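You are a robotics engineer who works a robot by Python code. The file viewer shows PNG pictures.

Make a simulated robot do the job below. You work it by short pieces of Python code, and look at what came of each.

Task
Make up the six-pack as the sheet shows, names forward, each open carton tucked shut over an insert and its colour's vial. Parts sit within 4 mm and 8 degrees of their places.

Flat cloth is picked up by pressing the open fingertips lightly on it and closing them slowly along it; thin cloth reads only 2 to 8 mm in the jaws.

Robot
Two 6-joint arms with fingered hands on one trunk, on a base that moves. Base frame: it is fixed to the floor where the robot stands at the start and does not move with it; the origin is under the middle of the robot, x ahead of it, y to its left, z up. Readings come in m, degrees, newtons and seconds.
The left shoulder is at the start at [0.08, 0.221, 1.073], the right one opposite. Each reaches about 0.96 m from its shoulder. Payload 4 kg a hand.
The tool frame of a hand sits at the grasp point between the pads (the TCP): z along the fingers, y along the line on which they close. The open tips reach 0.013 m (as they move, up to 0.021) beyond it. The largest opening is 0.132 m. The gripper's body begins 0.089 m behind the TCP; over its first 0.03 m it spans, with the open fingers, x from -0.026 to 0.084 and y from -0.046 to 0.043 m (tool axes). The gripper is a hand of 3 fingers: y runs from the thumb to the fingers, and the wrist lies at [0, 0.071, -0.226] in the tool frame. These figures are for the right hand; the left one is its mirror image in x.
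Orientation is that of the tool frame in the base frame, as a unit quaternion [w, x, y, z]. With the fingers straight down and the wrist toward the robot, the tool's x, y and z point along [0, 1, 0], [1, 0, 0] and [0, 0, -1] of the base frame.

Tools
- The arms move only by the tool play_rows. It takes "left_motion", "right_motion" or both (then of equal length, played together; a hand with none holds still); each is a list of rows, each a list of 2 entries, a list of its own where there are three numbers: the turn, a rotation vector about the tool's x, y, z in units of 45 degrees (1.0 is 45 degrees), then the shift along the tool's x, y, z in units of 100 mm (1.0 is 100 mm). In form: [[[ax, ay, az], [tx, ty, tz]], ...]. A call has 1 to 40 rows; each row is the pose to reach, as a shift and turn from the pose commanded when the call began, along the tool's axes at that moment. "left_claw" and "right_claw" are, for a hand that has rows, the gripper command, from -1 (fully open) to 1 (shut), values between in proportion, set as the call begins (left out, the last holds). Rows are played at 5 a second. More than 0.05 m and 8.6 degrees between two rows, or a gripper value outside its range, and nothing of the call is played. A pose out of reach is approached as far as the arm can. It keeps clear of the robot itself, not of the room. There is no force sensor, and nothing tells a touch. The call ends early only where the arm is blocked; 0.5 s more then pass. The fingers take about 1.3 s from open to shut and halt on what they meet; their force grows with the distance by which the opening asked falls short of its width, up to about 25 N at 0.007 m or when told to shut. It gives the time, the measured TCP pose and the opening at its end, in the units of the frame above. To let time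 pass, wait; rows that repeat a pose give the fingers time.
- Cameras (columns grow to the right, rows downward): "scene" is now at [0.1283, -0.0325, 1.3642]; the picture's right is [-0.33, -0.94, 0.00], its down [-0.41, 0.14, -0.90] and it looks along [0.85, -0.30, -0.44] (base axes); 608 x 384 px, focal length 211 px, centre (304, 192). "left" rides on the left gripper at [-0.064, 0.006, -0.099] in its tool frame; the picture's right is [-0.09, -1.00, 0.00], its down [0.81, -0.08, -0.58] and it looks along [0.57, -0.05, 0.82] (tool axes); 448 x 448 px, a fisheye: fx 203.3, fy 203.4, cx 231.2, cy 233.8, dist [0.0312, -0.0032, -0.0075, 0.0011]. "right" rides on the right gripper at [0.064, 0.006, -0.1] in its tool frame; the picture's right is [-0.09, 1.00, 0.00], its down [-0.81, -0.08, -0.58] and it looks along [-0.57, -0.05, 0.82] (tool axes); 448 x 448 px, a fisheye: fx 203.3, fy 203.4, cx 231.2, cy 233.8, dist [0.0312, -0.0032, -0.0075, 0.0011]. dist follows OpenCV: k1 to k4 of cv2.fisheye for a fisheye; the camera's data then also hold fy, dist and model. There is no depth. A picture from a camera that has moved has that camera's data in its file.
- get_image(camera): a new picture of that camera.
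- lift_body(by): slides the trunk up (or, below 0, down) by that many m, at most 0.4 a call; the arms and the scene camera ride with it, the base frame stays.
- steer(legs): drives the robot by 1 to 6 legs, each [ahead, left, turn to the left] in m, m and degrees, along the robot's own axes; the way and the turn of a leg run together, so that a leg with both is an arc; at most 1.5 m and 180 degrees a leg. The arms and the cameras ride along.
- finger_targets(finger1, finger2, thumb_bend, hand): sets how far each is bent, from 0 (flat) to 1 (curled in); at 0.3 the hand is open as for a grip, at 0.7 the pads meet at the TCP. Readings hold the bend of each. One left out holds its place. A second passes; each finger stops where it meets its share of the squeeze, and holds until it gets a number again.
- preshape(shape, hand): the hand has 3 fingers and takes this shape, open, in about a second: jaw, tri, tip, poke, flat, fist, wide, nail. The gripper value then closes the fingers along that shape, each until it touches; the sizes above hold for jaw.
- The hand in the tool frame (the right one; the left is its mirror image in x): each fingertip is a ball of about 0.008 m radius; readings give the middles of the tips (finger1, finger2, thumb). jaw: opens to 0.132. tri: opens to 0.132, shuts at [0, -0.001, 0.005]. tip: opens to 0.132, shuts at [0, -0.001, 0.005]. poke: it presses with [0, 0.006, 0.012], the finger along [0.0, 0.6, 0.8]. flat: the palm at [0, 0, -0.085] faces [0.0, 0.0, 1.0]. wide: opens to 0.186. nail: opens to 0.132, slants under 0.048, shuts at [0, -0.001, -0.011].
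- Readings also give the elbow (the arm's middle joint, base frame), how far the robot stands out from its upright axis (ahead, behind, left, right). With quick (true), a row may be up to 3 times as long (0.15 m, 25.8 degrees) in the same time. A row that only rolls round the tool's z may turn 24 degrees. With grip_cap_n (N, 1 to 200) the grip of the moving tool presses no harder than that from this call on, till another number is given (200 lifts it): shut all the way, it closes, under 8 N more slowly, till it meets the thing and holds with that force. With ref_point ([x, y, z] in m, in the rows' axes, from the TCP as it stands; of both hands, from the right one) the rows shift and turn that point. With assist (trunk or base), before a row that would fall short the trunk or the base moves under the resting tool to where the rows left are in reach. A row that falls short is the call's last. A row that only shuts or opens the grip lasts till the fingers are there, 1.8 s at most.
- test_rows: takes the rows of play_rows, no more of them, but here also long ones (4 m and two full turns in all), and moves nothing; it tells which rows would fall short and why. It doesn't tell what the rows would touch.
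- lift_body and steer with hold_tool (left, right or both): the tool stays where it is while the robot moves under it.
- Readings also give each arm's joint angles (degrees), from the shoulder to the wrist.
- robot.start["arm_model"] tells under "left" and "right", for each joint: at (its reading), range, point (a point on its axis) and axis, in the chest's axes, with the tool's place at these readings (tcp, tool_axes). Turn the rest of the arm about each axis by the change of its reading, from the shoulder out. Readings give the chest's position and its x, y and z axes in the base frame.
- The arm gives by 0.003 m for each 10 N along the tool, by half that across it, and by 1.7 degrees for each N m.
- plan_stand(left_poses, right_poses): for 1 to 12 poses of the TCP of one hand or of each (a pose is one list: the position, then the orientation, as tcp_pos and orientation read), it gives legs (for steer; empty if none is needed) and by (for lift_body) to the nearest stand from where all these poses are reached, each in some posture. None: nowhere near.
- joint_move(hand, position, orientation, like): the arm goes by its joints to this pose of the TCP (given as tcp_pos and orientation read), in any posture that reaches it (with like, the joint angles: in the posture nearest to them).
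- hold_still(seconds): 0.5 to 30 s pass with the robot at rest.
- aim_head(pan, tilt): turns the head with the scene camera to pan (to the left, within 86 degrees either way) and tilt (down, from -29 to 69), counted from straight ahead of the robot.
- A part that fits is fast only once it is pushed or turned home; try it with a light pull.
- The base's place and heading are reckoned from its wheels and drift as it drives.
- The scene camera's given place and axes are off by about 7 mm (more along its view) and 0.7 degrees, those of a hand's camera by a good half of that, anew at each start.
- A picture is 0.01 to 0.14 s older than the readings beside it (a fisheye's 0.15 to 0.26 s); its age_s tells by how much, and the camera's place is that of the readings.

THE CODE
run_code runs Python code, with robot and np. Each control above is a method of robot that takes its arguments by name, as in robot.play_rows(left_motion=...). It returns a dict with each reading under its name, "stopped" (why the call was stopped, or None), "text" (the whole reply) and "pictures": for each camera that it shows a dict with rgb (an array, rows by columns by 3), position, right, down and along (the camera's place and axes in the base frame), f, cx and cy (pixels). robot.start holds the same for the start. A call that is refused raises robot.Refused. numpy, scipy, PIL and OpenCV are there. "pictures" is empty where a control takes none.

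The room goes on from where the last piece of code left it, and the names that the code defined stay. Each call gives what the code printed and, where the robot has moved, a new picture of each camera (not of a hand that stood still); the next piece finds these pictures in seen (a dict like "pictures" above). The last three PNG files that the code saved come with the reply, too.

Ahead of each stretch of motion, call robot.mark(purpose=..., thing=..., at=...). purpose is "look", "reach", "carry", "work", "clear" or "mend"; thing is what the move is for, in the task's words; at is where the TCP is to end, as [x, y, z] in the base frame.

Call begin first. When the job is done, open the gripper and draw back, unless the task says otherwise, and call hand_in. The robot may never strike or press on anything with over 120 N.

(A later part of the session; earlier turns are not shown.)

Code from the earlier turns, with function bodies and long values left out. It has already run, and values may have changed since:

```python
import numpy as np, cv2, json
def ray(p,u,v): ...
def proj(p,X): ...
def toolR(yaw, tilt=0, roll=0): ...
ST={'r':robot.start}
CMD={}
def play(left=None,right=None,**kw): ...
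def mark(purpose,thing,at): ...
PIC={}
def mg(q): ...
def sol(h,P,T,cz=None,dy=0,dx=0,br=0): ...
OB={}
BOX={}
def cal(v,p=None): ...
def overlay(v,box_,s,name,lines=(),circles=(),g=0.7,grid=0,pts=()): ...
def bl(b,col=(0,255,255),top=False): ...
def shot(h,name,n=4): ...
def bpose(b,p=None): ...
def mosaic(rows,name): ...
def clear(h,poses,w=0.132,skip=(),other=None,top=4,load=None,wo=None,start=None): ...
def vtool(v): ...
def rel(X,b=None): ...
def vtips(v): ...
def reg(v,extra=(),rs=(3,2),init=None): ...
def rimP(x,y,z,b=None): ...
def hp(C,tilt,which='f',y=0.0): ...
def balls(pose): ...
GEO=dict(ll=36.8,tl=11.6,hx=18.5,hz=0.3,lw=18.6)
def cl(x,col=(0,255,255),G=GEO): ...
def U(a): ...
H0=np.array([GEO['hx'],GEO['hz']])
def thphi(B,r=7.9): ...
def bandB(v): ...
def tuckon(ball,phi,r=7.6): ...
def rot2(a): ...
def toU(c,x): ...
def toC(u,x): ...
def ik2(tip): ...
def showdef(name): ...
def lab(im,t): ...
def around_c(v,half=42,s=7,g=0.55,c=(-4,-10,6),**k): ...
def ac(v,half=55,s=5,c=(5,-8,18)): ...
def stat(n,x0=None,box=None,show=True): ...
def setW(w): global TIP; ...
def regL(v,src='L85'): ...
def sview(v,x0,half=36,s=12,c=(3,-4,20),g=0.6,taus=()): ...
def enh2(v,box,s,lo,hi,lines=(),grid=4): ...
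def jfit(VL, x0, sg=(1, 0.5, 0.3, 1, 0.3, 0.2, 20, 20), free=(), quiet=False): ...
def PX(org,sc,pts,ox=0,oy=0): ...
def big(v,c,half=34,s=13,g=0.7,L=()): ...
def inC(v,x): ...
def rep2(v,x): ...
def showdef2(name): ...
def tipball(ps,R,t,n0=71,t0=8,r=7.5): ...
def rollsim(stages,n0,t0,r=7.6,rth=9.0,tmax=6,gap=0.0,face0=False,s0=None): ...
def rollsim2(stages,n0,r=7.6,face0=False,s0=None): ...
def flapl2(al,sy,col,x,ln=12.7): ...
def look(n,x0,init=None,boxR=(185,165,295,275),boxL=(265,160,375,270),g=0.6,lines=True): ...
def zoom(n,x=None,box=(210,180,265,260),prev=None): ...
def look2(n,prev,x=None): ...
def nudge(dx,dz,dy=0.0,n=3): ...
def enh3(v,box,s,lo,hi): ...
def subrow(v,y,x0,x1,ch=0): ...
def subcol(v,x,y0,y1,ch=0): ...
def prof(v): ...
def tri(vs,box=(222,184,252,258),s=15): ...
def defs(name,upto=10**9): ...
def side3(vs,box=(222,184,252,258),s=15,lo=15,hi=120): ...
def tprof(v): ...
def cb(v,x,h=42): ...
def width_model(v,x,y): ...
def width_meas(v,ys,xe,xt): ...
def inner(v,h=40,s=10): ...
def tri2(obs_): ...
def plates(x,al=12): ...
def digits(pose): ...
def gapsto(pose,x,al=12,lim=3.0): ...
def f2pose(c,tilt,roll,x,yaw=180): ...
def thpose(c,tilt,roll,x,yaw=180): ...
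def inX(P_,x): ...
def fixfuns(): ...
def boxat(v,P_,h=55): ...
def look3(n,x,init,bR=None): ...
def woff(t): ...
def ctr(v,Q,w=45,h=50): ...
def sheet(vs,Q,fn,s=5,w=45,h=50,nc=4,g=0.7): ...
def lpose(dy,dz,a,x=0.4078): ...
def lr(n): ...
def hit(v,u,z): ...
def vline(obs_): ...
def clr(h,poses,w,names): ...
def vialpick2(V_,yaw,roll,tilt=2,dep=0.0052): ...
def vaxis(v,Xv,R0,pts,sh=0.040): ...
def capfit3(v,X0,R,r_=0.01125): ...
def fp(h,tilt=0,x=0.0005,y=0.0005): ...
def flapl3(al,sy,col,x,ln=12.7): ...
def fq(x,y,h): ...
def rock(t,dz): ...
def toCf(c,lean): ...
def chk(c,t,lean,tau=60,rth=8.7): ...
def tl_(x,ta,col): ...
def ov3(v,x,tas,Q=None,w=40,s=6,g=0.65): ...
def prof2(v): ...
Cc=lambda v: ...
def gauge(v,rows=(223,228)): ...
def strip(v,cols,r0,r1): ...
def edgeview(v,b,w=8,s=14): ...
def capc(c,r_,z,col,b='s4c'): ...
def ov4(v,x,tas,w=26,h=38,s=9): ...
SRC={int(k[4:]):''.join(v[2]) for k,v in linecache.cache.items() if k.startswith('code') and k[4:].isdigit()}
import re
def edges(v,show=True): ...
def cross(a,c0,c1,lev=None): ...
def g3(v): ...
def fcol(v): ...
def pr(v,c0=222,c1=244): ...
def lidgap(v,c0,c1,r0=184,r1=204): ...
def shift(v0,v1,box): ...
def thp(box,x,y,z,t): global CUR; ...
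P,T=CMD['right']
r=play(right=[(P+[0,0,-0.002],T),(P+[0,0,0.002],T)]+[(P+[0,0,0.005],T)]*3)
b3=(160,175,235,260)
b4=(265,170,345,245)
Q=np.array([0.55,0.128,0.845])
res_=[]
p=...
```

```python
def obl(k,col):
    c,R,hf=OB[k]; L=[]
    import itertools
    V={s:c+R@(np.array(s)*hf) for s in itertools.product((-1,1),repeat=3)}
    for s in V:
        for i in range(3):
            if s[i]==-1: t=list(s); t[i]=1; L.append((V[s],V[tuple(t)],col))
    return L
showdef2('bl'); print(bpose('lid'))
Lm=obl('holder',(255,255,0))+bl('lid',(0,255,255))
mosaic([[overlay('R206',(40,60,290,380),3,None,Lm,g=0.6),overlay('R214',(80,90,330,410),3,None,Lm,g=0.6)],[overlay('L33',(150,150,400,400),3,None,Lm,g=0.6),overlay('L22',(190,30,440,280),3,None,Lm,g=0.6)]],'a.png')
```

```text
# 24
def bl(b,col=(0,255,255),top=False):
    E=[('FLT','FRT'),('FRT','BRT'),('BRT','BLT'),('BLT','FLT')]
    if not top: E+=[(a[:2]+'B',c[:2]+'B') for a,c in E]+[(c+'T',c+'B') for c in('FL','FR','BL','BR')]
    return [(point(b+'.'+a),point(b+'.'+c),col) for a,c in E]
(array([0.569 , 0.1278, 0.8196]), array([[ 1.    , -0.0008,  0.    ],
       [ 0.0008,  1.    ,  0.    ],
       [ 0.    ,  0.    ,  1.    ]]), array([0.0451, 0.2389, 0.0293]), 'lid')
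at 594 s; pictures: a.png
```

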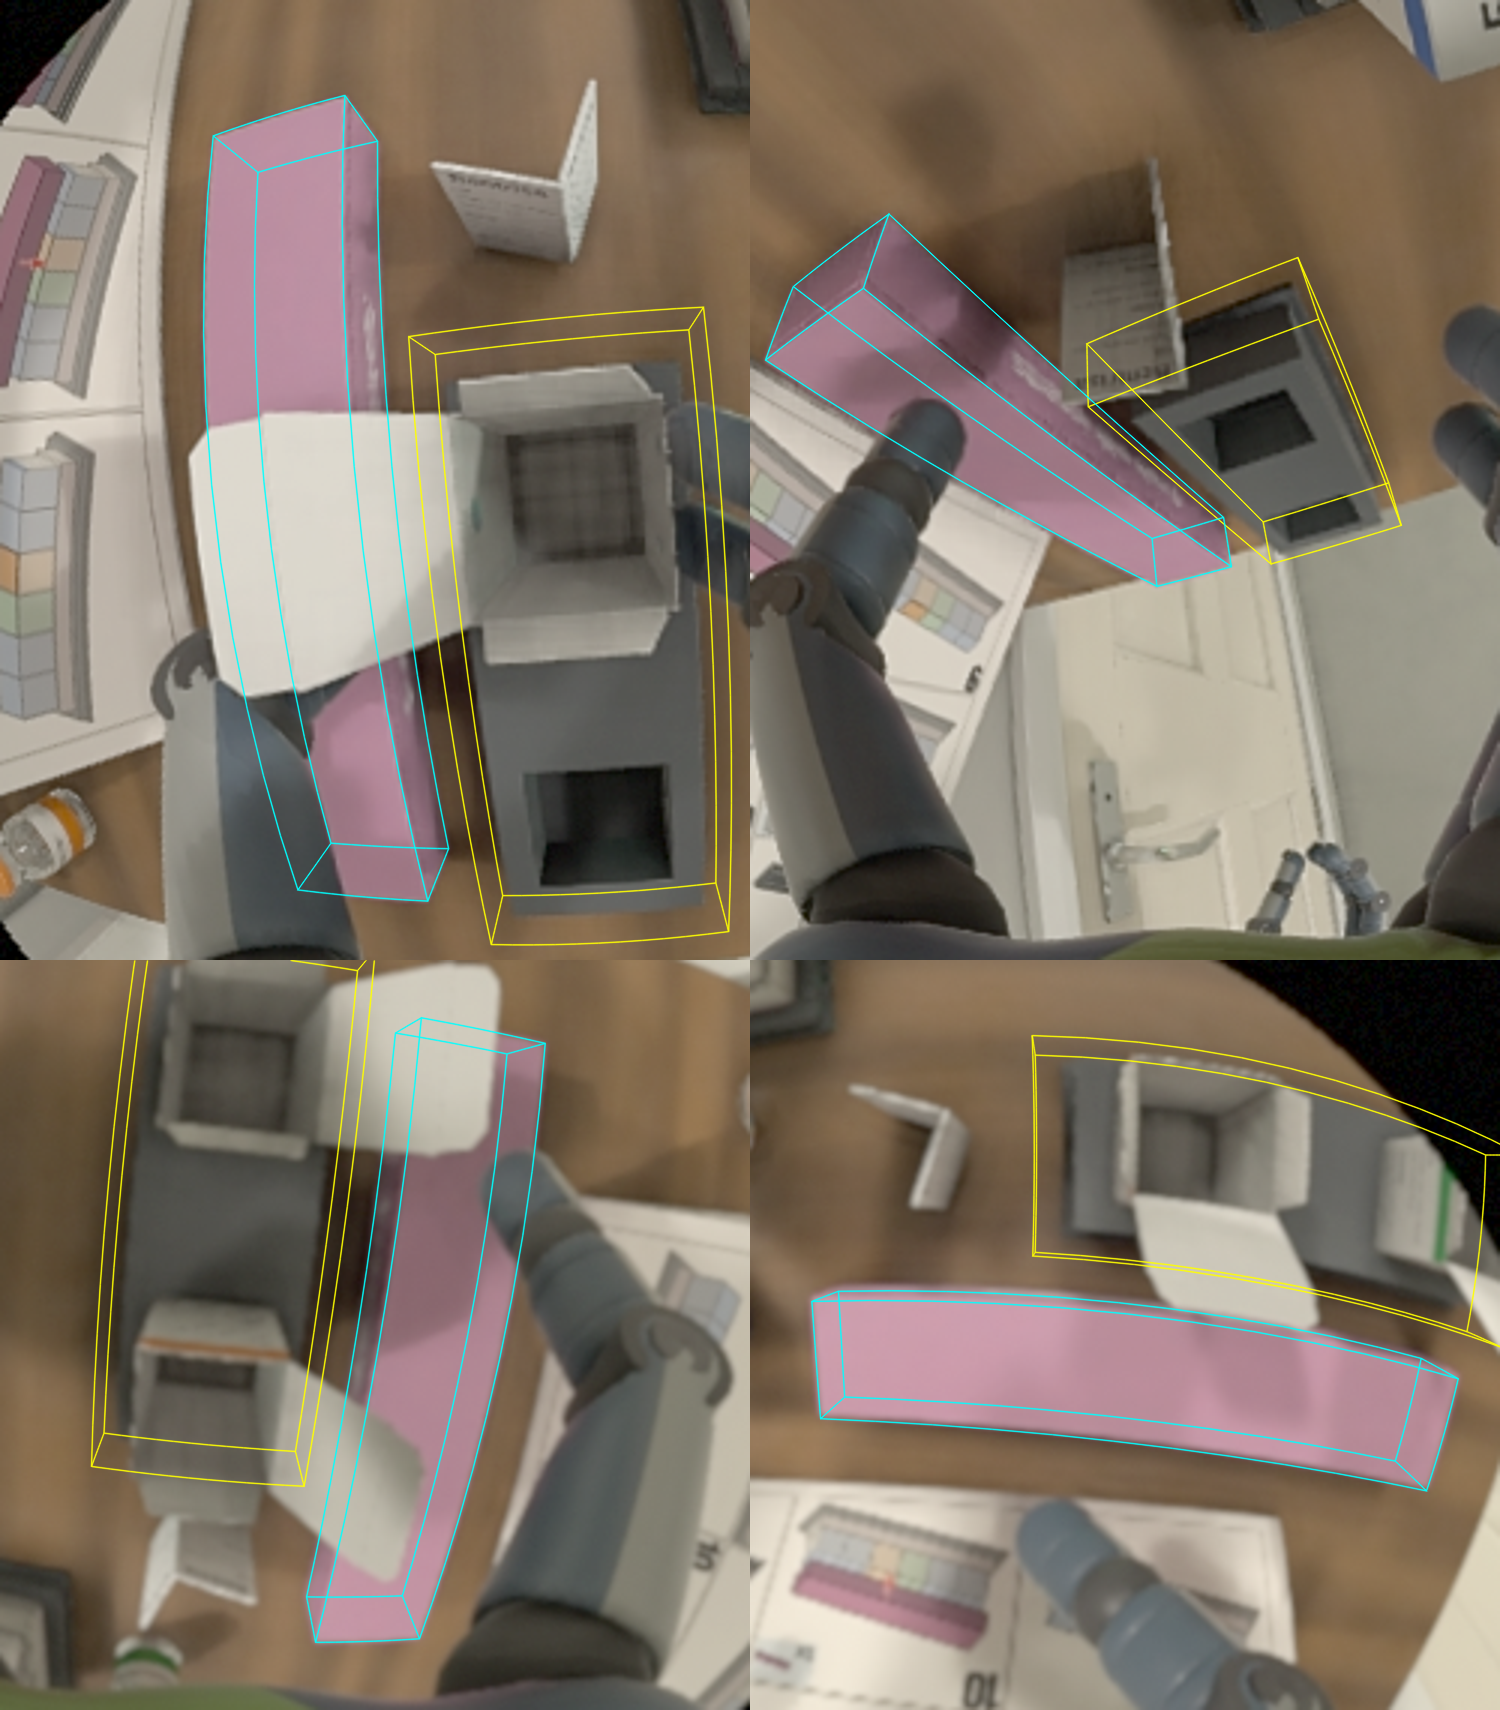

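```python
def tri2(obs_):
    A_=np.zeros((3,3)); b_=np.zeros(3); R_=[]
    for v,(u,w) in obs_:
        p=cal(v); d=ray(p,u,w); M=np.eye(3)-np.outer(d,d); A_+=M; b_+=M@p['position']; R_.append((M,p['position']))
    X=np.linalg.solve(A_,b_); return X,[round(float(np.linalg.norm(M@(X-o))*1000),1) for M,o in R_]
def atz(v,u,w,z):
    p=cal(v); d=ray(p,u,w); return p['position']+d*(z-p['position'][2])/d[2]
X,e=tri2([('L22',(297.3,119.3)),('R214',(208.3,231.7))]); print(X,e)
X2,e=tri2([('R206',(267,181)),('R214',(264,200))]); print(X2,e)
z=(X[2]+X2[2])/2
print(atz('R206',210.7,364.7,z),atz('R206',274.3,361.7,z),atz('R206',197,280,z))
showdef2('objrows'); showdef2('objload'); showdef2('setheld'); showdef2('hpose'); showdef2('carry'); showdef2('refit'); showdef2('path'); showdef2('jway'); showdef2('toolR'); showdef2('steady')
```

```text
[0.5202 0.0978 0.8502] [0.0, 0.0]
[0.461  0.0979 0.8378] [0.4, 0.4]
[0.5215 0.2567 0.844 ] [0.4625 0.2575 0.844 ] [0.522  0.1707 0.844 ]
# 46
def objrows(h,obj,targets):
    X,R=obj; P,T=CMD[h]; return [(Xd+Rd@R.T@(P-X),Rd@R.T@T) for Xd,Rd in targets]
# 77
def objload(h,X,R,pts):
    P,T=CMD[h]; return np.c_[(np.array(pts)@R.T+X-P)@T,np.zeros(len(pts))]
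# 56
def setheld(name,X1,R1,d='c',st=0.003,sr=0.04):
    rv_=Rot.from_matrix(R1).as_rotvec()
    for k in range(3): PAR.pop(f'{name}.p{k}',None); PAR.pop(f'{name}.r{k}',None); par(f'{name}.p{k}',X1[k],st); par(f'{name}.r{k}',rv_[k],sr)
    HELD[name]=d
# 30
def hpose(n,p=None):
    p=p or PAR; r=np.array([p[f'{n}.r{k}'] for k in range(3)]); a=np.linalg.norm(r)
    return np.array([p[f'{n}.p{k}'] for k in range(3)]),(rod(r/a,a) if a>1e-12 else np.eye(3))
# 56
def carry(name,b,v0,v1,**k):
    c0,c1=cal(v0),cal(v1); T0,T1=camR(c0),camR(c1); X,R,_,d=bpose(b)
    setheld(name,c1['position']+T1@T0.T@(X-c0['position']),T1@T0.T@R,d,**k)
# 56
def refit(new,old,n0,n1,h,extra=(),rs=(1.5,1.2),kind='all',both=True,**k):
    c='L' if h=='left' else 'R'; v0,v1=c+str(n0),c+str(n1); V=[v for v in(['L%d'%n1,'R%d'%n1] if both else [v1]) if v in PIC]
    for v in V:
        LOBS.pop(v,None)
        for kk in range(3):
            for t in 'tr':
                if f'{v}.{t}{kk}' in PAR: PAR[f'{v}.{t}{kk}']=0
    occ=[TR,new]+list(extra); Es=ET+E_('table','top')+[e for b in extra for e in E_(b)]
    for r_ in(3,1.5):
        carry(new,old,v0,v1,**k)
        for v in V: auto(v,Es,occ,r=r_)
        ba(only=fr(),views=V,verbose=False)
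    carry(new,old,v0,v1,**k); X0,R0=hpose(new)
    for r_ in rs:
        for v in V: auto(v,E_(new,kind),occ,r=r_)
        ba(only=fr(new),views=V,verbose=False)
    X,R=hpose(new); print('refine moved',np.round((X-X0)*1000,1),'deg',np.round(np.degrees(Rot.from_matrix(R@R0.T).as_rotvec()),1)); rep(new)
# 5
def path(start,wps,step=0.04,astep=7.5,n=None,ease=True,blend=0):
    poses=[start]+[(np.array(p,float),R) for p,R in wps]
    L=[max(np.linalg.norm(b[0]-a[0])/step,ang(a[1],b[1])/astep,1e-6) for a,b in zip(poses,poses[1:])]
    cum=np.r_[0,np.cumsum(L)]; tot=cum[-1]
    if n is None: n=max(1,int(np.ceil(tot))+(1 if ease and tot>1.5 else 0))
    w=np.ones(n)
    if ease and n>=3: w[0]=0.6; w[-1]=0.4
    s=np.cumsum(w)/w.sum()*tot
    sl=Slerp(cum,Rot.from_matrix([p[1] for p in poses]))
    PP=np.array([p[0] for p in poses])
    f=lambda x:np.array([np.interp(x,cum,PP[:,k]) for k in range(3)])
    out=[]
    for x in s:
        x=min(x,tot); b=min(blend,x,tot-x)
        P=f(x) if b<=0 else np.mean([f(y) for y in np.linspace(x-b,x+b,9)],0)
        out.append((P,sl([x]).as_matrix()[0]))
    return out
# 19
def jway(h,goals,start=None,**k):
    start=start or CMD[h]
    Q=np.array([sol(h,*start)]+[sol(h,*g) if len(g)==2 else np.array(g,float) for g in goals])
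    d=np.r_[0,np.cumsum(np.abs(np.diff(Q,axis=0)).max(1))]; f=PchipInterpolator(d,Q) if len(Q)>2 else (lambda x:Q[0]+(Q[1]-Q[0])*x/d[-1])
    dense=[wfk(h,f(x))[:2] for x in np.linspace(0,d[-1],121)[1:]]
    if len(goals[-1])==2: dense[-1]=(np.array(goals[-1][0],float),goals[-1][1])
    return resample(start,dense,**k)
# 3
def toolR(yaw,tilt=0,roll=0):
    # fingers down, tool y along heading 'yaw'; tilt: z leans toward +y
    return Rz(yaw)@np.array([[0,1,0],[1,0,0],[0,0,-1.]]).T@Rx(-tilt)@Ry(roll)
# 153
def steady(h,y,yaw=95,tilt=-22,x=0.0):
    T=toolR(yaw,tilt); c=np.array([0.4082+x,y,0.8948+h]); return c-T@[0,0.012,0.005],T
at 594 s; pictures: none, as the robot has not moved
```

```python
c,R,hf=OB['holder']; OB['holder']=(np.array([0.4915,0.1775,0.8323]),np.eye(3),np.array([0.031,0.081,0.0127]))
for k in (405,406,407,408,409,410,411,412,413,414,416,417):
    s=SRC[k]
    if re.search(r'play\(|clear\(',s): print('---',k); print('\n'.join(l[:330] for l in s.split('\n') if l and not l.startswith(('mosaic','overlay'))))
for v in('L205','L207','L209','L212','L216','L217','L275'):
    if v in PIC: P_,T_=vtool(v); print(v,np.round(P_,3),np.round(T_[:,1],2),np.round(T_[:,2],2),'cam',np.round(cal(v)['position'],3),np.round(cal(v)['along'],2))
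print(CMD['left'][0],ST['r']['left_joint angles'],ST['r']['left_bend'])
```

```text
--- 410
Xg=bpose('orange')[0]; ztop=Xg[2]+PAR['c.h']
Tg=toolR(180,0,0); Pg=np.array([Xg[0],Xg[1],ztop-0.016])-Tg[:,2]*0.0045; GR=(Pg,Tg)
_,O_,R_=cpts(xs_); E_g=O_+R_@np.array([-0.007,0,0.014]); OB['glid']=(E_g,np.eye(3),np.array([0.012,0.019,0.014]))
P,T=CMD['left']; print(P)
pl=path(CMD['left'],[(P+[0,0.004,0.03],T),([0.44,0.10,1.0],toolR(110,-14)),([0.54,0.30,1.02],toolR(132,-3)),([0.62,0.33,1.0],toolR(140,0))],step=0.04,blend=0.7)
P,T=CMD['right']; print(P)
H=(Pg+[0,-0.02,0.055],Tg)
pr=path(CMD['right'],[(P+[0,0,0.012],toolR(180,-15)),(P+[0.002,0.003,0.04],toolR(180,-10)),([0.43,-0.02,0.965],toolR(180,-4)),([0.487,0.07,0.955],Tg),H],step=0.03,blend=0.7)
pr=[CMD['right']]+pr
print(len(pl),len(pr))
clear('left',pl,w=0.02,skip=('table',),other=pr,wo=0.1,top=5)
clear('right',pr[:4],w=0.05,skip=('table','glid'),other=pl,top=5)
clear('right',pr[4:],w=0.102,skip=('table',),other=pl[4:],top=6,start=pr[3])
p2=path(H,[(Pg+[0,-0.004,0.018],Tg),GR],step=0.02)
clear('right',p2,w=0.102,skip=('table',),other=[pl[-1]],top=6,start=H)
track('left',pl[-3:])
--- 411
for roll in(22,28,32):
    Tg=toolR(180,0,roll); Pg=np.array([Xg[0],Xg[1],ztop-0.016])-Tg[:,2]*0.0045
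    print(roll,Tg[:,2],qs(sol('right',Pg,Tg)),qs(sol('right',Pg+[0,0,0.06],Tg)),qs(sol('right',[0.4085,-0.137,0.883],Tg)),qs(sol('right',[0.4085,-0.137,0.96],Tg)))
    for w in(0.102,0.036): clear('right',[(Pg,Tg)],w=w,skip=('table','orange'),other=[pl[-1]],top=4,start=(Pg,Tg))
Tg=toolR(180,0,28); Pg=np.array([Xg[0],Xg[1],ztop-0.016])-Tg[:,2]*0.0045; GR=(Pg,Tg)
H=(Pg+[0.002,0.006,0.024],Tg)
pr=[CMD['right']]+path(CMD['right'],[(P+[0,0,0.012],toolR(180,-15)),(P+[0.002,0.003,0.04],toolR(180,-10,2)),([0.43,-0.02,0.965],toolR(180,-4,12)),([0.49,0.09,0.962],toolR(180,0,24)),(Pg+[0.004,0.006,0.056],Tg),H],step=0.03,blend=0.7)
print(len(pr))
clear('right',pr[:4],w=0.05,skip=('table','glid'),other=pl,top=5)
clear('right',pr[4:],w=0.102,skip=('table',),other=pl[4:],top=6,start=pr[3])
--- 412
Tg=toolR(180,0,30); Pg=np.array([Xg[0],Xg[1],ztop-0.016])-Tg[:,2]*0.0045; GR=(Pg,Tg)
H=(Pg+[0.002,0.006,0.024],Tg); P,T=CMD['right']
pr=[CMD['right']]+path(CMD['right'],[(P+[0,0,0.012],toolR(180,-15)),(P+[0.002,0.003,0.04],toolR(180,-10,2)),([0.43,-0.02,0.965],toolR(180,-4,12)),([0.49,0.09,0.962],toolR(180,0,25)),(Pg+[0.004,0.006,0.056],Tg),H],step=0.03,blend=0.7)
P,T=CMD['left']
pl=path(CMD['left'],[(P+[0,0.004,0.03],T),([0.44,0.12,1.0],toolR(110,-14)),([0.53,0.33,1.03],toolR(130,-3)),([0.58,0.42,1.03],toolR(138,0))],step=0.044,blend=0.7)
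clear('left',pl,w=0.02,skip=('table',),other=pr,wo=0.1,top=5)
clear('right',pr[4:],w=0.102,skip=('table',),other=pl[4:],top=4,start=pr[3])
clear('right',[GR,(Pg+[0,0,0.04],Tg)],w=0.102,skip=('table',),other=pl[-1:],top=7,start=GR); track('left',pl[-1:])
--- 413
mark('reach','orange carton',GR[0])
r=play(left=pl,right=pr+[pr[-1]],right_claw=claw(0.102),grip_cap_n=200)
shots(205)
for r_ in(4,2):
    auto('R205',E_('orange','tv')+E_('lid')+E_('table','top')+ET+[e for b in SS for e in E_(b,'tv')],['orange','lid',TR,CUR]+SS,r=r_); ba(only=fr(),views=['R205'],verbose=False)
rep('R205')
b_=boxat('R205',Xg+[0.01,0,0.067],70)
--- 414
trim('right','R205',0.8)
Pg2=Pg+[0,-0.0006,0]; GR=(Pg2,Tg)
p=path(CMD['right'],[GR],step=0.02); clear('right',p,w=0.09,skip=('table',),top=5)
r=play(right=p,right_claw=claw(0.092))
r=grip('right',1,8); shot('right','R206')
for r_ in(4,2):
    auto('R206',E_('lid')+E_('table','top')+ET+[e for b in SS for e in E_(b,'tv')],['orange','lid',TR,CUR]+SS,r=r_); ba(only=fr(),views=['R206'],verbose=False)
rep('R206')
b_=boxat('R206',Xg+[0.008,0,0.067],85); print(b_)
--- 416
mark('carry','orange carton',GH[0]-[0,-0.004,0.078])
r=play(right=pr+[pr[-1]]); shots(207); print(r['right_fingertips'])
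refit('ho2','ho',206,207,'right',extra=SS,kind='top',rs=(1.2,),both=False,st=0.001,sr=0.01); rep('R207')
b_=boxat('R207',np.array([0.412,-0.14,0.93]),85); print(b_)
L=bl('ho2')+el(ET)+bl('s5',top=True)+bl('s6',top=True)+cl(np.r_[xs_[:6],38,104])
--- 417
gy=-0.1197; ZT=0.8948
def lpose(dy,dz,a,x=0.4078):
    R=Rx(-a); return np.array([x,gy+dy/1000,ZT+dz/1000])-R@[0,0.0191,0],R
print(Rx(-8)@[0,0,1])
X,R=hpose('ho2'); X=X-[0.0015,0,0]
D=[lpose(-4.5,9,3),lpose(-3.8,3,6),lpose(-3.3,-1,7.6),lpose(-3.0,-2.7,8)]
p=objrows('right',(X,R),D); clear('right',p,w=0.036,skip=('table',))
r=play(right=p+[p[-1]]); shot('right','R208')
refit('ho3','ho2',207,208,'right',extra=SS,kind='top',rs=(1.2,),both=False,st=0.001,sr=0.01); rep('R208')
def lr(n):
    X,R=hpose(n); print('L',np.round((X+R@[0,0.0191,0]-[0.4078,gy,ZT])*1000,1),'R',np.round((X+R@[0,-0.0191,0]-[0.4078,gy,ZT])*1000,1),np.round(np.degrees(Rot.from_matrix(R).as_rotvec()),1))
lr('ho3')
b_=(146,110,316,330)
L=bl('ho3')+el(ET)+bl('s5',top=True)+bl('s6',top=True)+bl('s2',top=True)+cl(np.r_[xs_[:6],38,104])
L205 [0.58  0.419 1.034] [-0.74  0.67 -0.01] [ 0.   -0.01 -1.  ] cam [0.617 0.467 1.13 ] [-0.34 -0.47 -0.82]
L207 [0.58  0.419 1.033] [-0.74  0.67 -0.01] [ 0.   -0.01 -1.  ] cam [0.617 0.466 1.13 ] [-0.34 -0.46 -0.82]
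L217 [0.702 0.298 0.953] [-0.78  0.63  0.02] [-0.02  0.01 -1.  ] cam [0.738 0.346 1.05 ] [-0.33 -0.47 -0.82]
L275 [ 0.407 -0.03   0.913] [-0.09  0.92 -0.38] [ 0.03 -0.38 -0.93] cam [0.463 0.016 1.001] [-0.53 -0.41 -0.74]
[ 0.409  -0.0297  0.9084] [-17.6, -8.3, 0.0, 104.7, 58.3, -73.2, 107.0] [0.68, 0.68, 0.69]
at 594 s; pictures: none, as the robot has not moved
```

```python
Xl,Rl,Dl,_=bpose('lid'); ZT=0.8948
for h in('right','left'):
  for yaw,tilt,roll in((180,0,0),(180,0,10),(180,0,20),(180,0,-10),(180,0,-20),(0,0,0)):
    T=toolR(yaw,tilt,roll); Pg=np.array([Xl[0],Xl[1],0.8489-0.011])-T[:,2]*0.005; Pp=np.array([0.4082,-0.1192,ZT+0.0006-0.011])-T[:,2]*0.005
    a,b=sol(h,Pg,T),sol(h,Pp,T)
    print(h,yaw,tilt,roll,'pick',None if a is None else (round(mg(a)),np.round(a).tolist()),'place',None if b is None else (round(mg(b)),np.round(b).tolist()))
```

```text
right 180 0 0 pick (45, [-40.0, 29.0, 0.0, 51.0, -32.0, -52.0, -127.0]) place (17, [-22.0, -16.0, 0.0, 114.0, -16.0, -62.0, -155.0])
right 180 0 10 pick (35, [-43.0, 37.0, 0.0, 37.0, -41.0, -55.0, -122.0]) place (21, [-29.0, -13.0, 0.0, 112.0, -28.0, -68.0, -151.0])
right 180 0 20 pick None place (23, [-35.0, -10.0, 0.0, 107.0, -38.0, -74.0, -149.0])
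right 180 0 -10 pick (42, [-36.0, 24.0, 0.0, 59.0, -22.0, -47.0, -130.0]) place (10, [-14.0, -18.0, 0.0, 115.0, -2.0, -57.0, -162.0])
right 180 0 -20 pick (38, [-33.0, 20.0, 0.0, 63.0, -12.0, -40.0, -134.0]) place (1, [-5.0, -19.0, 0.0, 114.0, 14.0, -54.0, -171.0])
right 0 0 0 pick None place (-22, [-14.0, 5.0, 0.0, 94.0, 14.0, -137.0, 21.0])
left 180 0 0 pick (8, [-12.0, 8.0, 0.0, 82.0, -10.0, -51.0, -164.0]) place (41, [-52.0, 7.0, 0.0, 91.0, -32.0, -74.0, -125.0])
left 180 0 10 pick (1, [-7.0, 7.0, 0.0, 83.0, 4.0, -49.0, -171.0]) place (48, [-49.0, 2.0, 0.0, 96.0, -26.0, -66.0, -124.0])
left 180 0 20 pick (-7, [-2.0, 6.0, 0.0, 82.0, 19.0, -48.0, -179.0]) place (47, [-45.0, -2.0, 0.0, 100.0, -19.0, -57.0, -123.0])
left 180 0 -10 pick (13, [-17.0, 9.0, 0.0, 80.0, -23.0, -54.0, -159.0]) place (35, [-55.0, 12.0, 0.0, 84.0, -38.0, -80.0, -127.0])
left 180 0 -20 pick (18, [-22.0, 12.0, 0.0, 75.0, -35.0, -57.0, -154.0]) place (30, [-58.0, 17.0, 0.0, 75.0, -43.0, -85.0, -128.0])
left 0 0 0 pick (-1, [-9.0, 35.0, 0.0, 41.0, 7.0, -116.0, 10.0]) place (-6, [-40.0, 23.0, 0.0, 69.0, 29.0, -121.0, 49.0])
at 594 s; pictures: none, as the robot has not moved
```

```python
CUR='s3c'
x0=np.array([-1.0,-1.3,0.7,0,0,0,1,103],float)
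x5=x0.copy(); x5[6]=10
b3=(145,175,235,260)
mosaic([[overlay('R273',b3,10,None,cl(x0),g=0.7,grid=10),overlay('R275',b3,10,None,cl(x5),g=0.7,grid=10)]],'a.png')
print(rel(vtips('R273')),balls((CMD['right'][0]-[0,0,0.005],CMD['right'][1])))
```

```text
[[-46.8 -13.    5.3]
 [-46.8  10.4   4.7]
 [ -9.7  -1.9  11.5]] [array([-47.9,   5.2]), array([-11.5,  11.8])]
at 594 s; pictures: a.png
```

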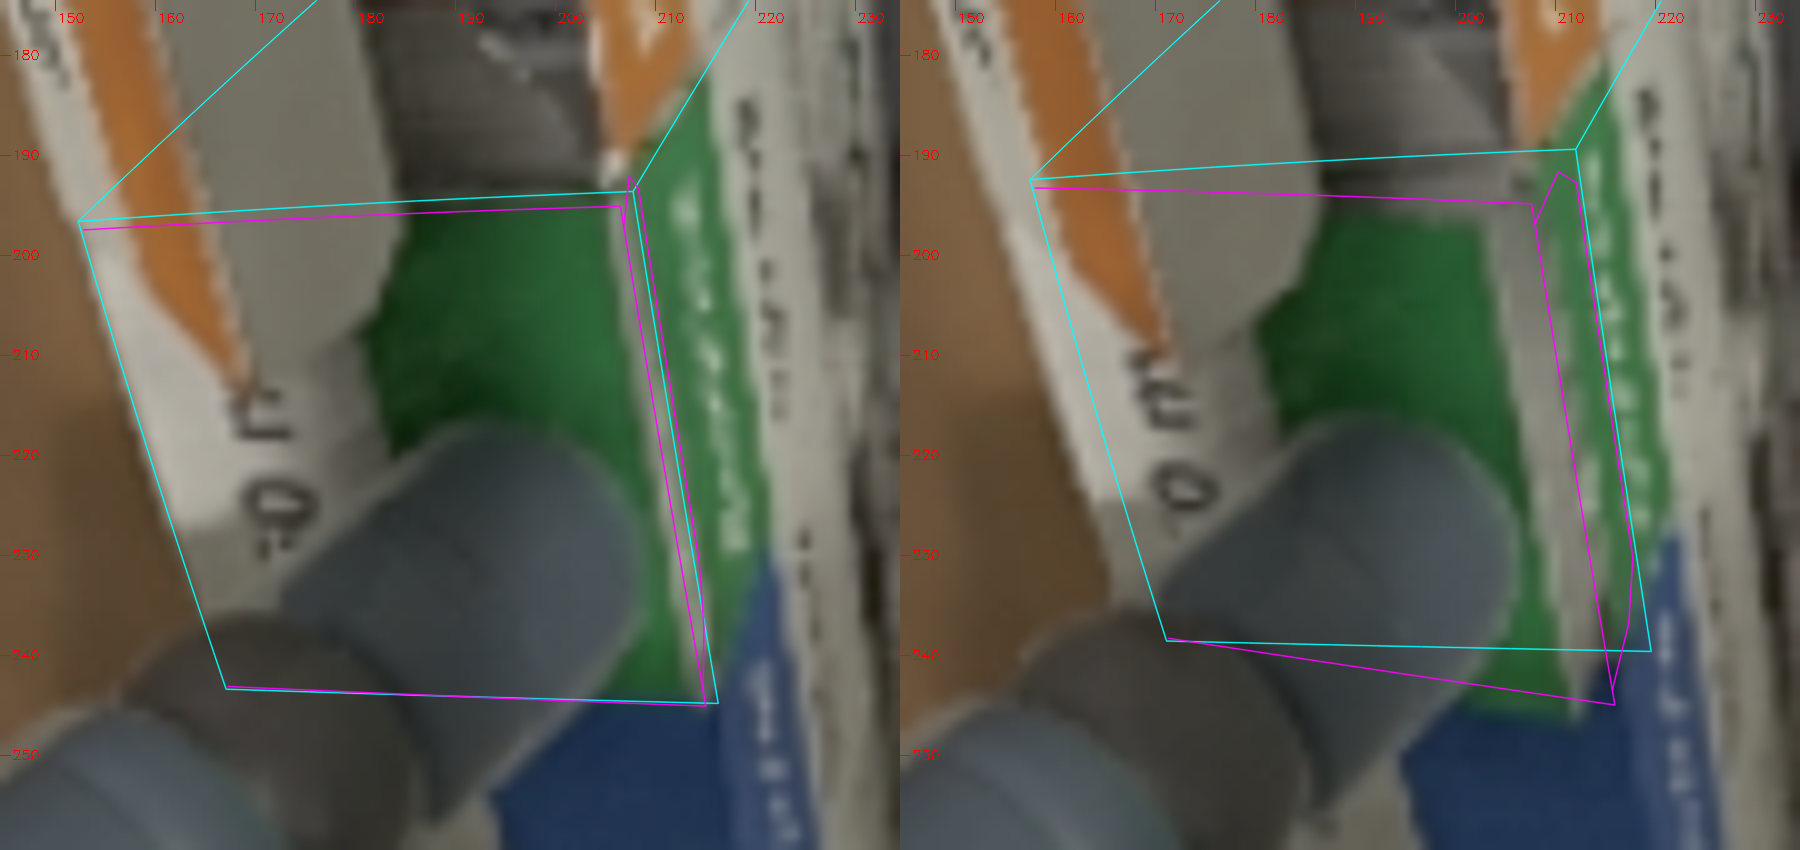

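```python
CO=np.array([-0.5,-1.3,0.6])      # green carton vs its box
AO=np.array([1.2,-1.5,-0.2])      # actual minus commanded
def gp(c,t,which='f',y=0.0):
    o=CO-AO; return hp((c[0]+o[0],c[1]+o[2]),t,which,y=(y+o[1])/1000)
TIP={'f':np.array([0.0162,0.0052]),'th':np.array([-0.031,0.0044])}
print(balls(CMD['right']))
W_=[((-41,11),-13),((-35,10.6),-18),((-30,9.8),-21),((-27.5,9.2),-22),((-26,8.9),-22),((-24,8.7),-21),((-21.5,8.6),-18),((-19,8.7),-14.5),((-16.8,8.8),-12),((-15.5,8.9),-11)]
for c,t in W_:
    f,th=balls(hp(c,t)); ph=min(47,thphi(th,9.5)); E=H0+GEO['ll']*U(ph); tip=E+GEO['tl']*U(ph-103)
    a=np.radians(45-t); ax=np.array([f+s*np.array([-np.sin(a),np.cos(a)]) for s in np.linspace(0,24,25)])
    print(c,t,'thumb',th,'phi %.0f'%ph,'gap %.1f'%(np.linalg.norm(ax-tip,axis=1).min()-7.3))
p=[gp(c,t) for c,t in W_]
OB['olid']=(rimP(0.002,0,0.014,'s4c'),np.eye(3),np.array([0.017,0.019,0.014]))
clear('right',p,w=0.034,skip=[k for k in OB if k.startswith(('s4cl','s4ct','s4cf','s3','glid'))],other=[CMD['left']],wo=0.016,top=5)
```

```text
[array([-47.9,  10.2]), array([-1.4, 18.4])]
(-41, 11) -13 thumb [ 4.8 22.4] phi 37 gap 18.0
(-35, 10.6) -18 thumb [ 9.6 25.9] phi 47 gap 15.5
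(-30, 9.8) -21 thumb [13.8 27.5] phi 47 gap 11.2
(-27.5, 9.2) -22 thumb [16.  27.6] phi 47 gap 9.2
(-26, 8.9) -22 thumb [17.5 27.3] phi 47 gap 8.1
(-24, 8.7) -21 thumb [19.8 26.4] phi 47 gap 6.6
(-21.5, 8.6) -18 thumb [23.1 23.9] phi 47 gap 4.8
(-19, 8.7) -14.5 thumb [26.5 21.3] phi 47 gap 3.2
(-16.8, 8.8) -12 thumb [29.2 19.4] phi 47 gap 1.9
(-15.5, 8.9) -11 thumb [30.7 18.7] phi 47 gap 1.1
right rows 10 step 0.005 5.0 margin 25 dq 7 | s2 5mm r9 f; s4c 6mm r9 f; olid 6mm r9 f; OTHER 19mm r0 th/th; s1b 38mm r9 f
at 594 s; pictures: none, as the robot has not moved
```

```python
mark('mend','tuck flap of the green carton',p[-1][0])
r=robot.finger_targets(thumb_bend=0.57,hand='right'); ST['r']=r; print(r['right_fingertips'])
r=play(right=p+[p[-1]]*2)
shot('right','R276',16); shot('left','L276',8); reg('R276',init='R257'); reg('L276',init='L273'); print(rel(vtips('R276')))
x0=np.array([-0.5,-1.3,0.6,0,0,0,47,103],float)
bR=(190,170,295,280); bL=(265,165,365,260)
mosaic([[overlay('R276',bR,8,None,cl(x0),g=0.6,grid=10),overlay('R276',bR,8,None,g=0.6)],[overlay('L276',bL,8,None,cl(x0),g=0.7,grid=10),overlay('L276',bL,8,None,g=0.7)]],'a.png')
```

```text
[[0.0119, 0.0161, 0.0047], [-0.0115, 0.0163, 0.0052], [-0.0005, -0.0325, 0.004]]
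t 597.8 stopped None chest [0.2773, -0.0038, 1.4704]
  right [ 0.4048 -0.1003  0.9123] err mm [-1.7 -2.6 -0.4] deg 0.6 w 0.034 q [-30.0, -21.1, 0.0, 119.7, -28.0, -55.1, -142.7]
R276 t0=-2.6(0.2) r0=0.2(0.1) t1=-0.3(0.2) r1=0.3(0.1) t2=0.5(0.1) r2=-0.0(0.1)
L276 t0=-0.5(0.3) r0=0.2(0.1) t1=-0.4(0.3) r1=0.1(0.1) t2=0.0(0.3) r2=0.1(0.1)
[[-17.8 -13.7  10.1]
 [-17.7   9.7   9.7]
 [ 29.9  -1.6  19.9]]
at 598 s; pictures: scene, right, a.png
```

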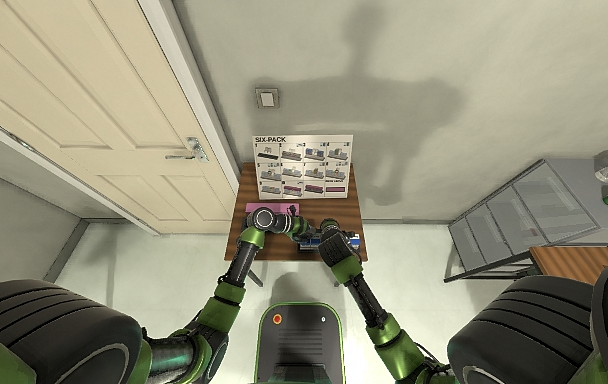

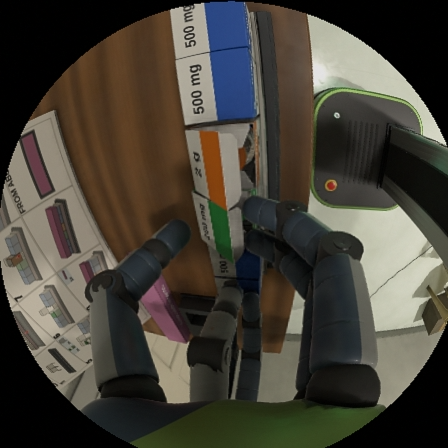

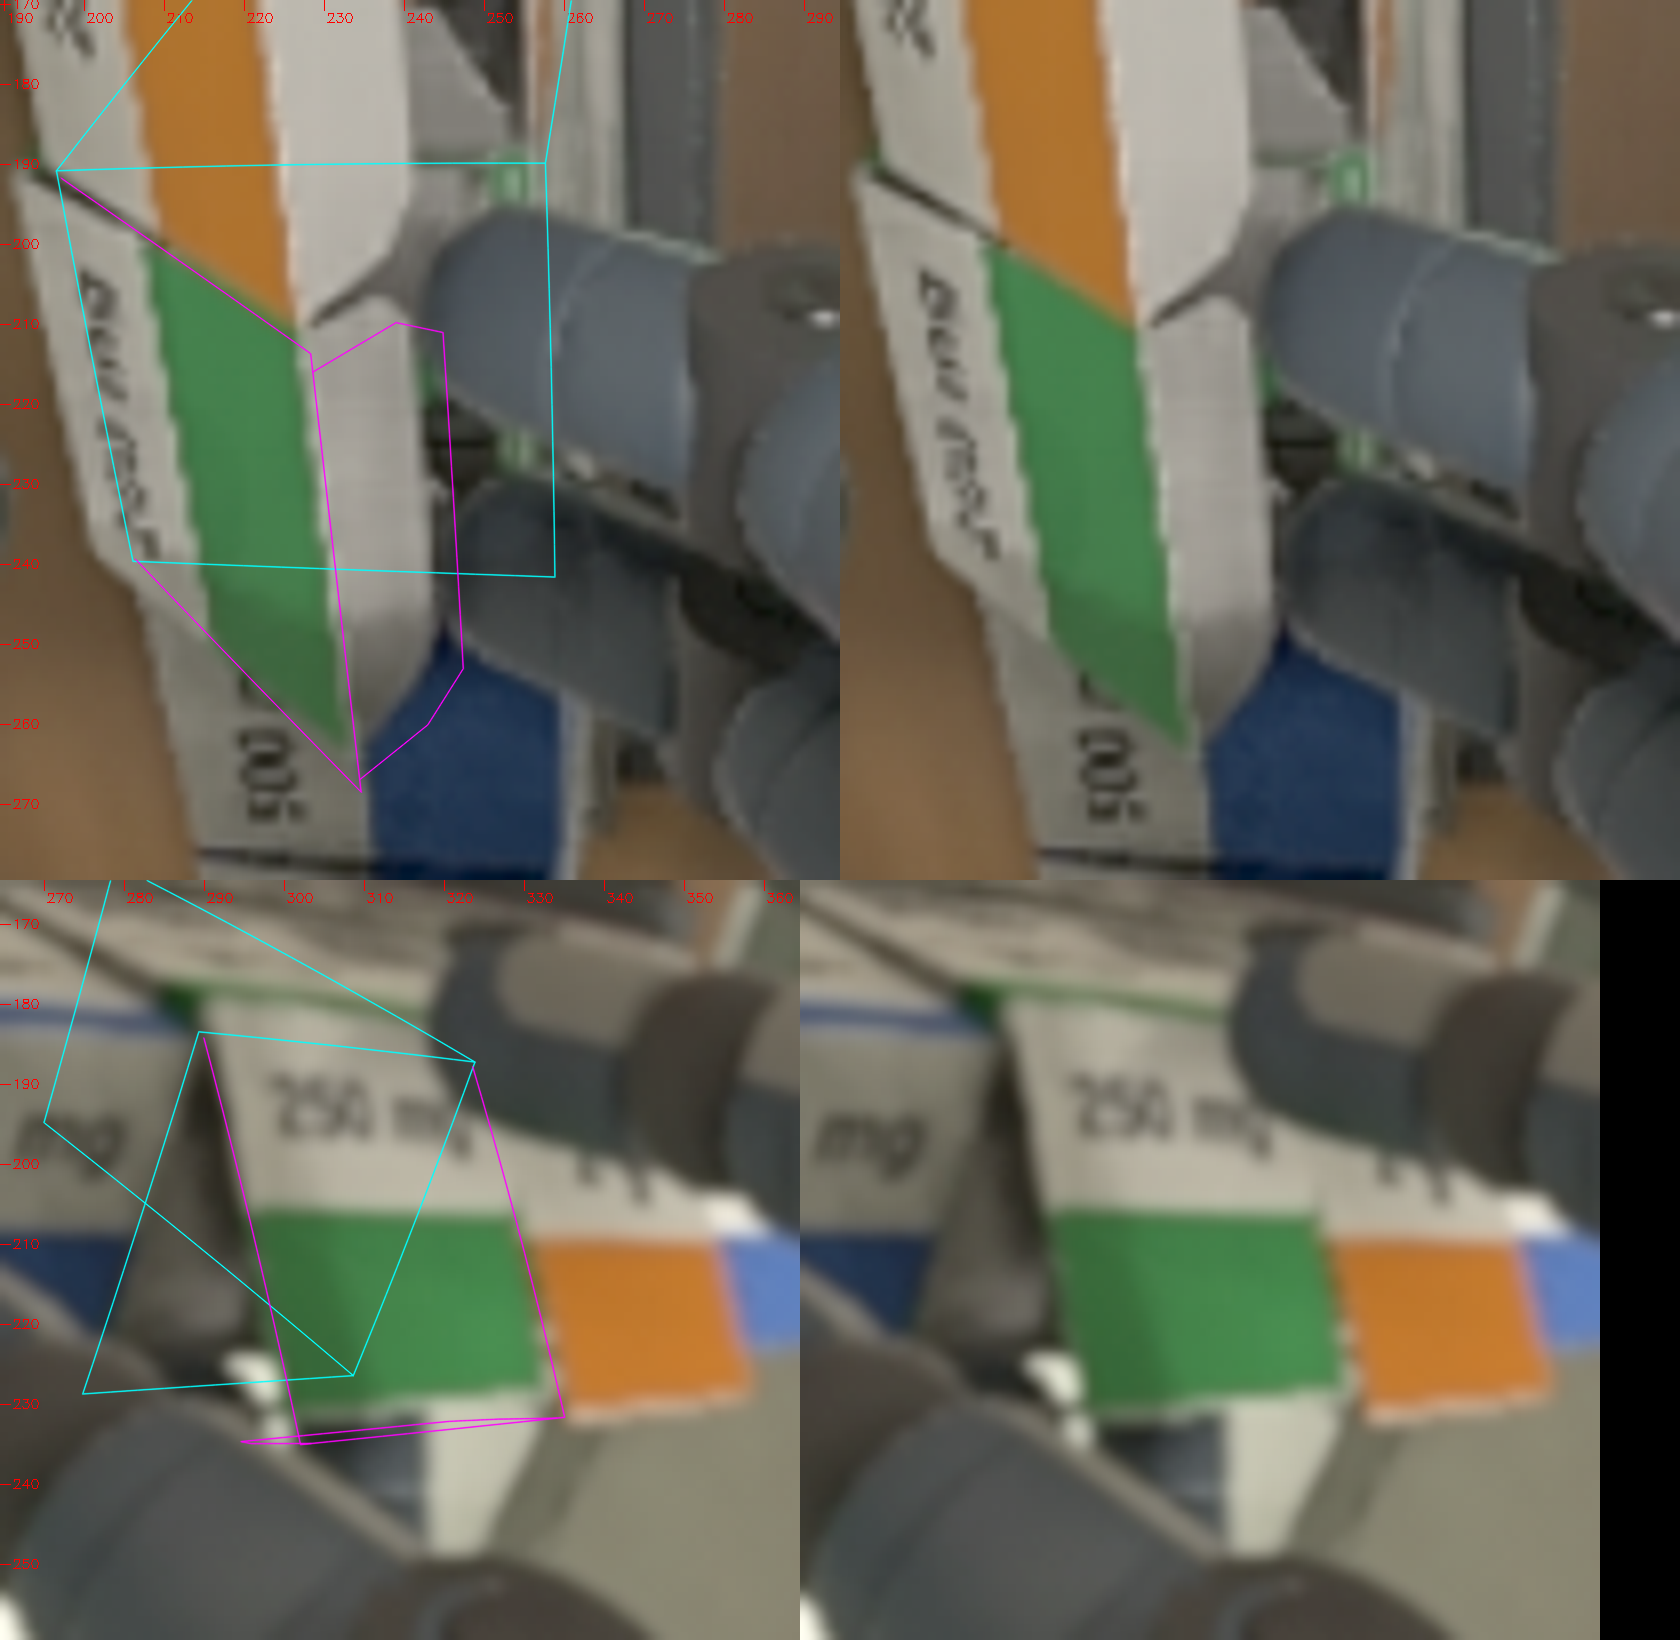

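```python
AO=np.array([-0.3,-1.8,0.3])
print(rel(vtips('R276'))[:2].mean(0)[[0,2]]-balls(CMD['right'])[0])
W_=[((-18,11.3),-12),((-17.6,14),-13),((-16,16.5),-14),((-15.2,16),-14),((-14.5,12.5),-13),((-14.6,9.8),-11.7),((-15.3,8.9),-11)]
p=[gp(c,t) for c,t in W_]
r=play(right=p+[p[-1]]*2)
shot('right','R277',16); shot('left','L277',8); reg('R277',init='R276'); reg('L277',init='L276'); print(rel(vtips('R277')))
x0=np.array([-0.5,-1.3,0.6,0,0,0,52,103],float)
mosaic([[overlay('R277',bR,8,None,cl(x0),g=0.6,grid=10),overlay('R277',bR,8,None,g=0.6)],[overlay('L277',bL,8,None,cl(x0),g=0.7,grid=10),overlay('L277',bL,8,None,g=0.7)]],'a.png')
```

```text
[-0.55  0.2 ]
t 600.2 stopped None chest [0.2776, -0.0041, 1.4704]
  right [ 0.4062 -0.0991  0.9117] err mm [-2.  -1.7 -0.5] deg 0.4 w 0.0342 q [-30.1, -20.6, 0.0, 119.2, -28.0, -55.5, -143.0]
R277 t0=-1.2(0.2) r0=0.0(0.1) t1=-0.9(0.2) r1=0.2(0.1) t2=1.0(0.1) r2=-0.2(0.1)
L277 t0=-0.2(0.3) r0=0.1(0.1) t1=-0.8(0.3) r1=0.0(0.1) t2=0.1(0.3) r2=0.1(0.1)
[[-14.8 -13.1   6.7]
 [-15.1  11.1   6. ]
 [ 32.2  -0.7  17.3]]
at 601 s; pictures: scene, a.png
```

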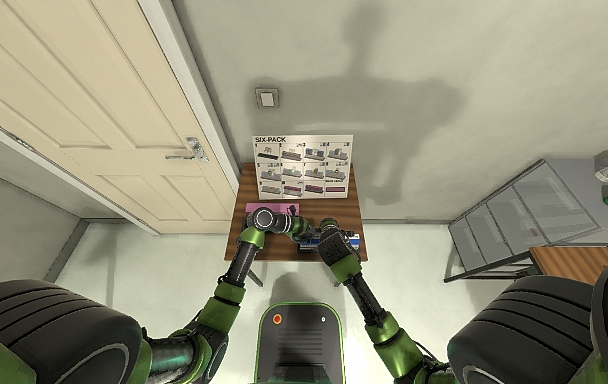

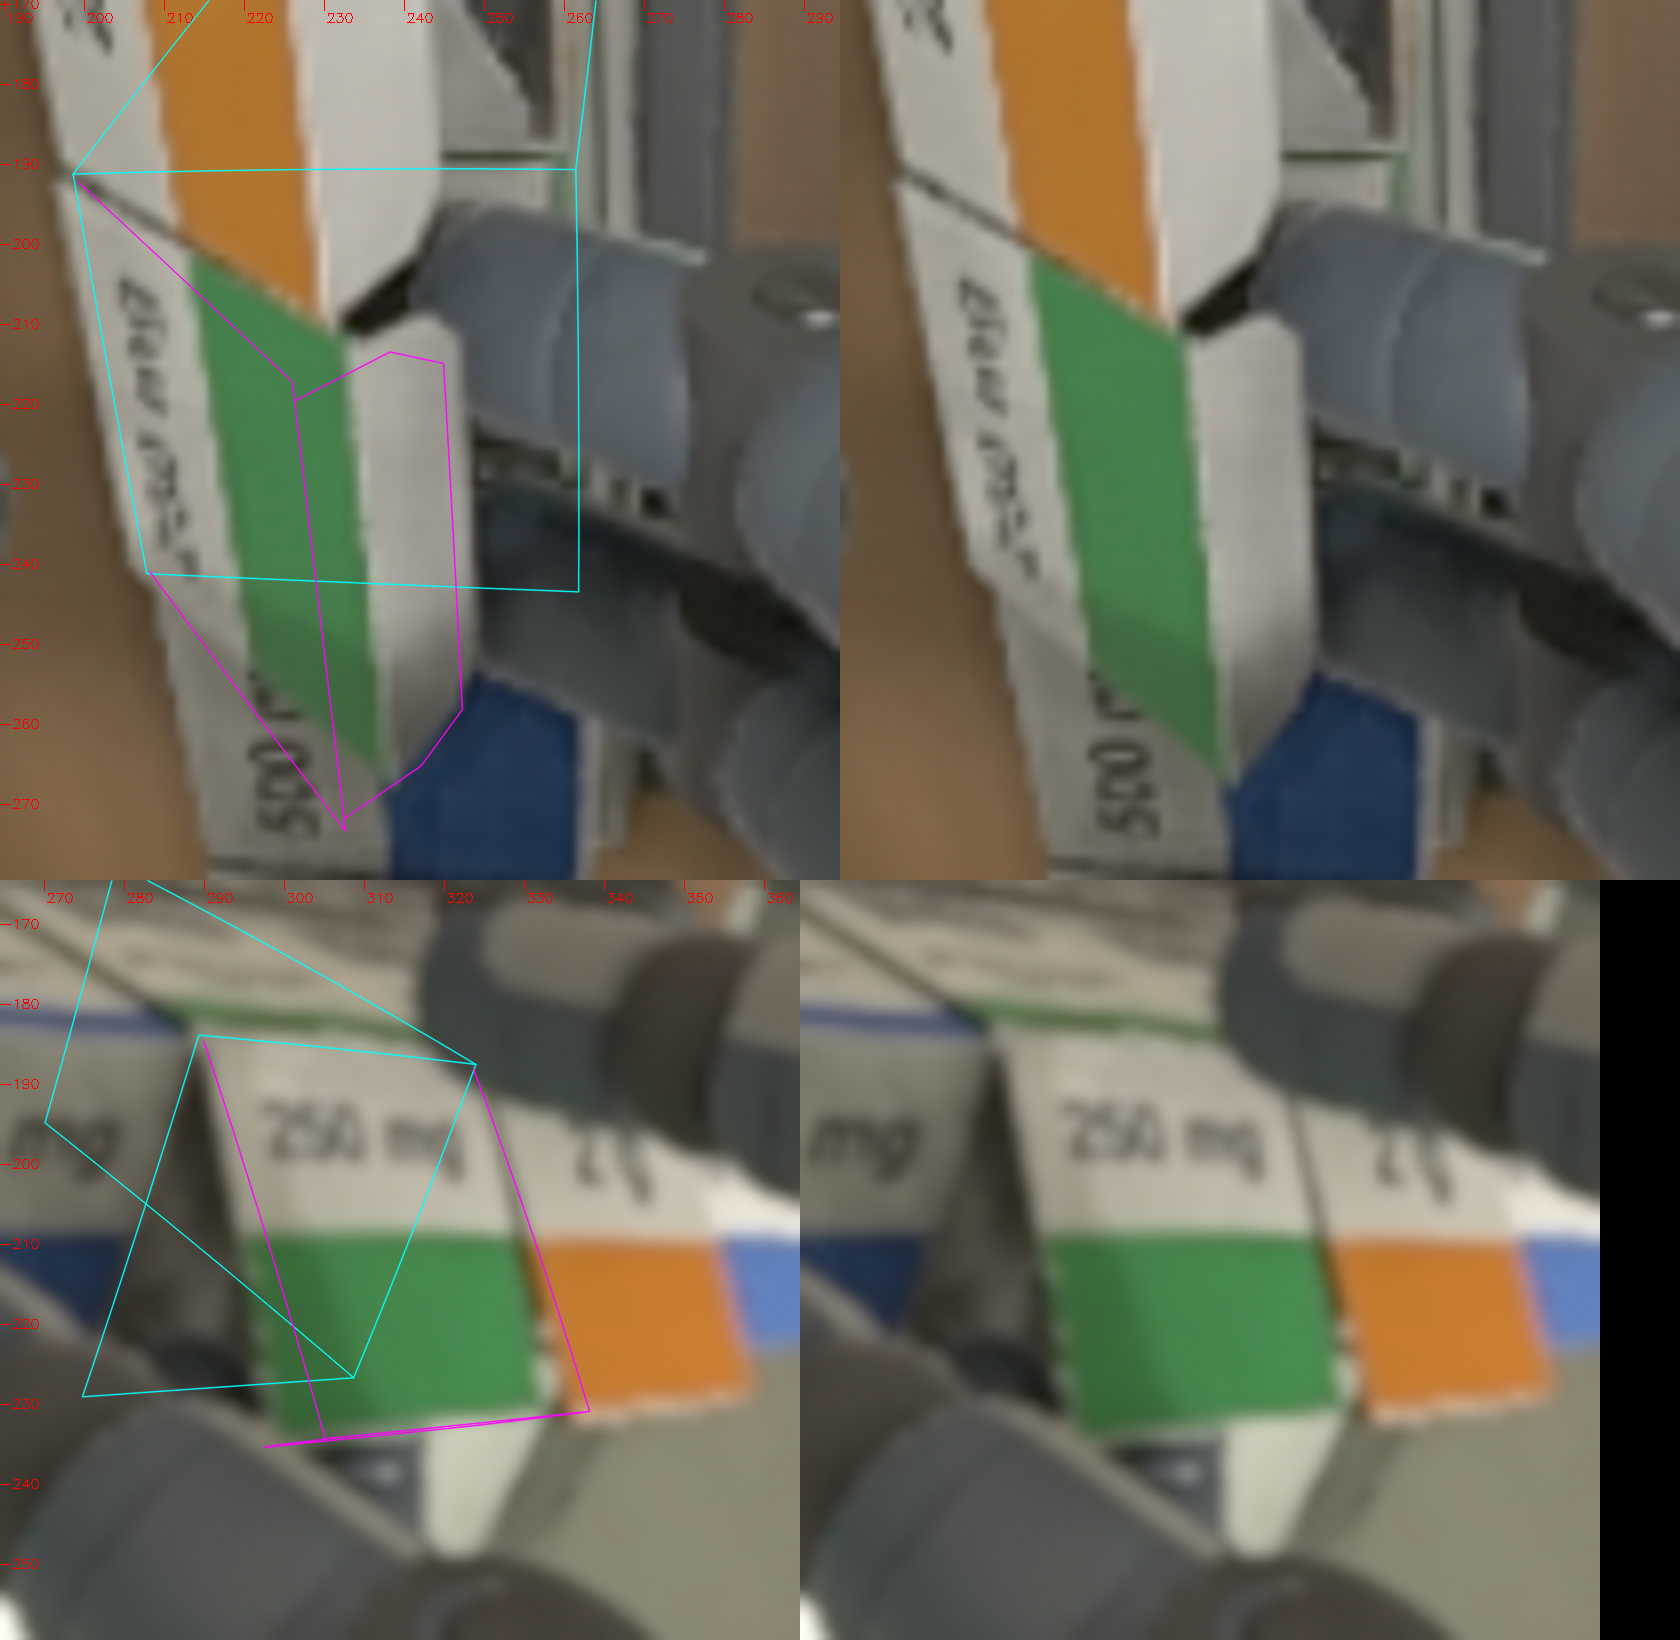

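```python
r=robot.finger_targets(thumb_bend=0.658,hand='right'); ST['r']=r; print(r['right_fingertips'])
TIP={'f':np.array([0.0162,0.0052]),'th':np.array([-0.0166,0.0042])}
P,T=CMD['right']
p=[(P+np.array([dx,0,dz])/1000,T) for dx,dz in((-1.3,1.0),(-2.6,2.0),(-3.8,2.8))]
r=play(right=p+[p[-1]]*2)
shot('right','R278',16); shot('left','L278',8); reg('R278',init='R276'); reg('L278',init='L277'); print(rel(vtips('R278')))
x0=np.array([-0.5,-1.3,0.6,0,0,0,43,90],float)
mosaic([[overlay('R278',bR,8,None,cl(x0),g=0.6,grid=10),overlay('R278',bR,8,None,g=0.6)],[overlay('L278',bL,8,None,cl(x0),g=0.7,grid=10),overlay('L278',bL,8,None,g=0.7)]],'a.png')
```

```text
[[0.0121, 0.0171, 0.0048], [-0.0124, 0.0189, 0.0028], [-0.0001, -0.0171, 0.0045]]
t 603.4 stopped None chest [0.2774, -0.0047, 1.471]
  right [ 0.403  -0.0984  0.9151] err mm [-1.4 -1.   0.1] deg 0.2 w 0.0205 q [-30.5, -21.0, 0.0, 120.0, -28.3, -55.8, -142.6]
R278 t0=-1.9(0.2) r0=-0.0(0.1) t1=-0.6(0.3) r1=0.0(0.1) t2=0.7(0.1) r2=-0.1(0.1)
L278 t0=-0.2(0.3) r0=-0.1(0.1) t1=-1.2(0.3) r1=-0.0(0.1) t2=-0.5(0.3) r2=0.2(0.1)
[[-18.2 -12.6  11.9]
 [-20.2  11.1  12.4]
 [ 14.2  -1.   19. ]]
at 603 s; pictures: scene, right, a.png
```

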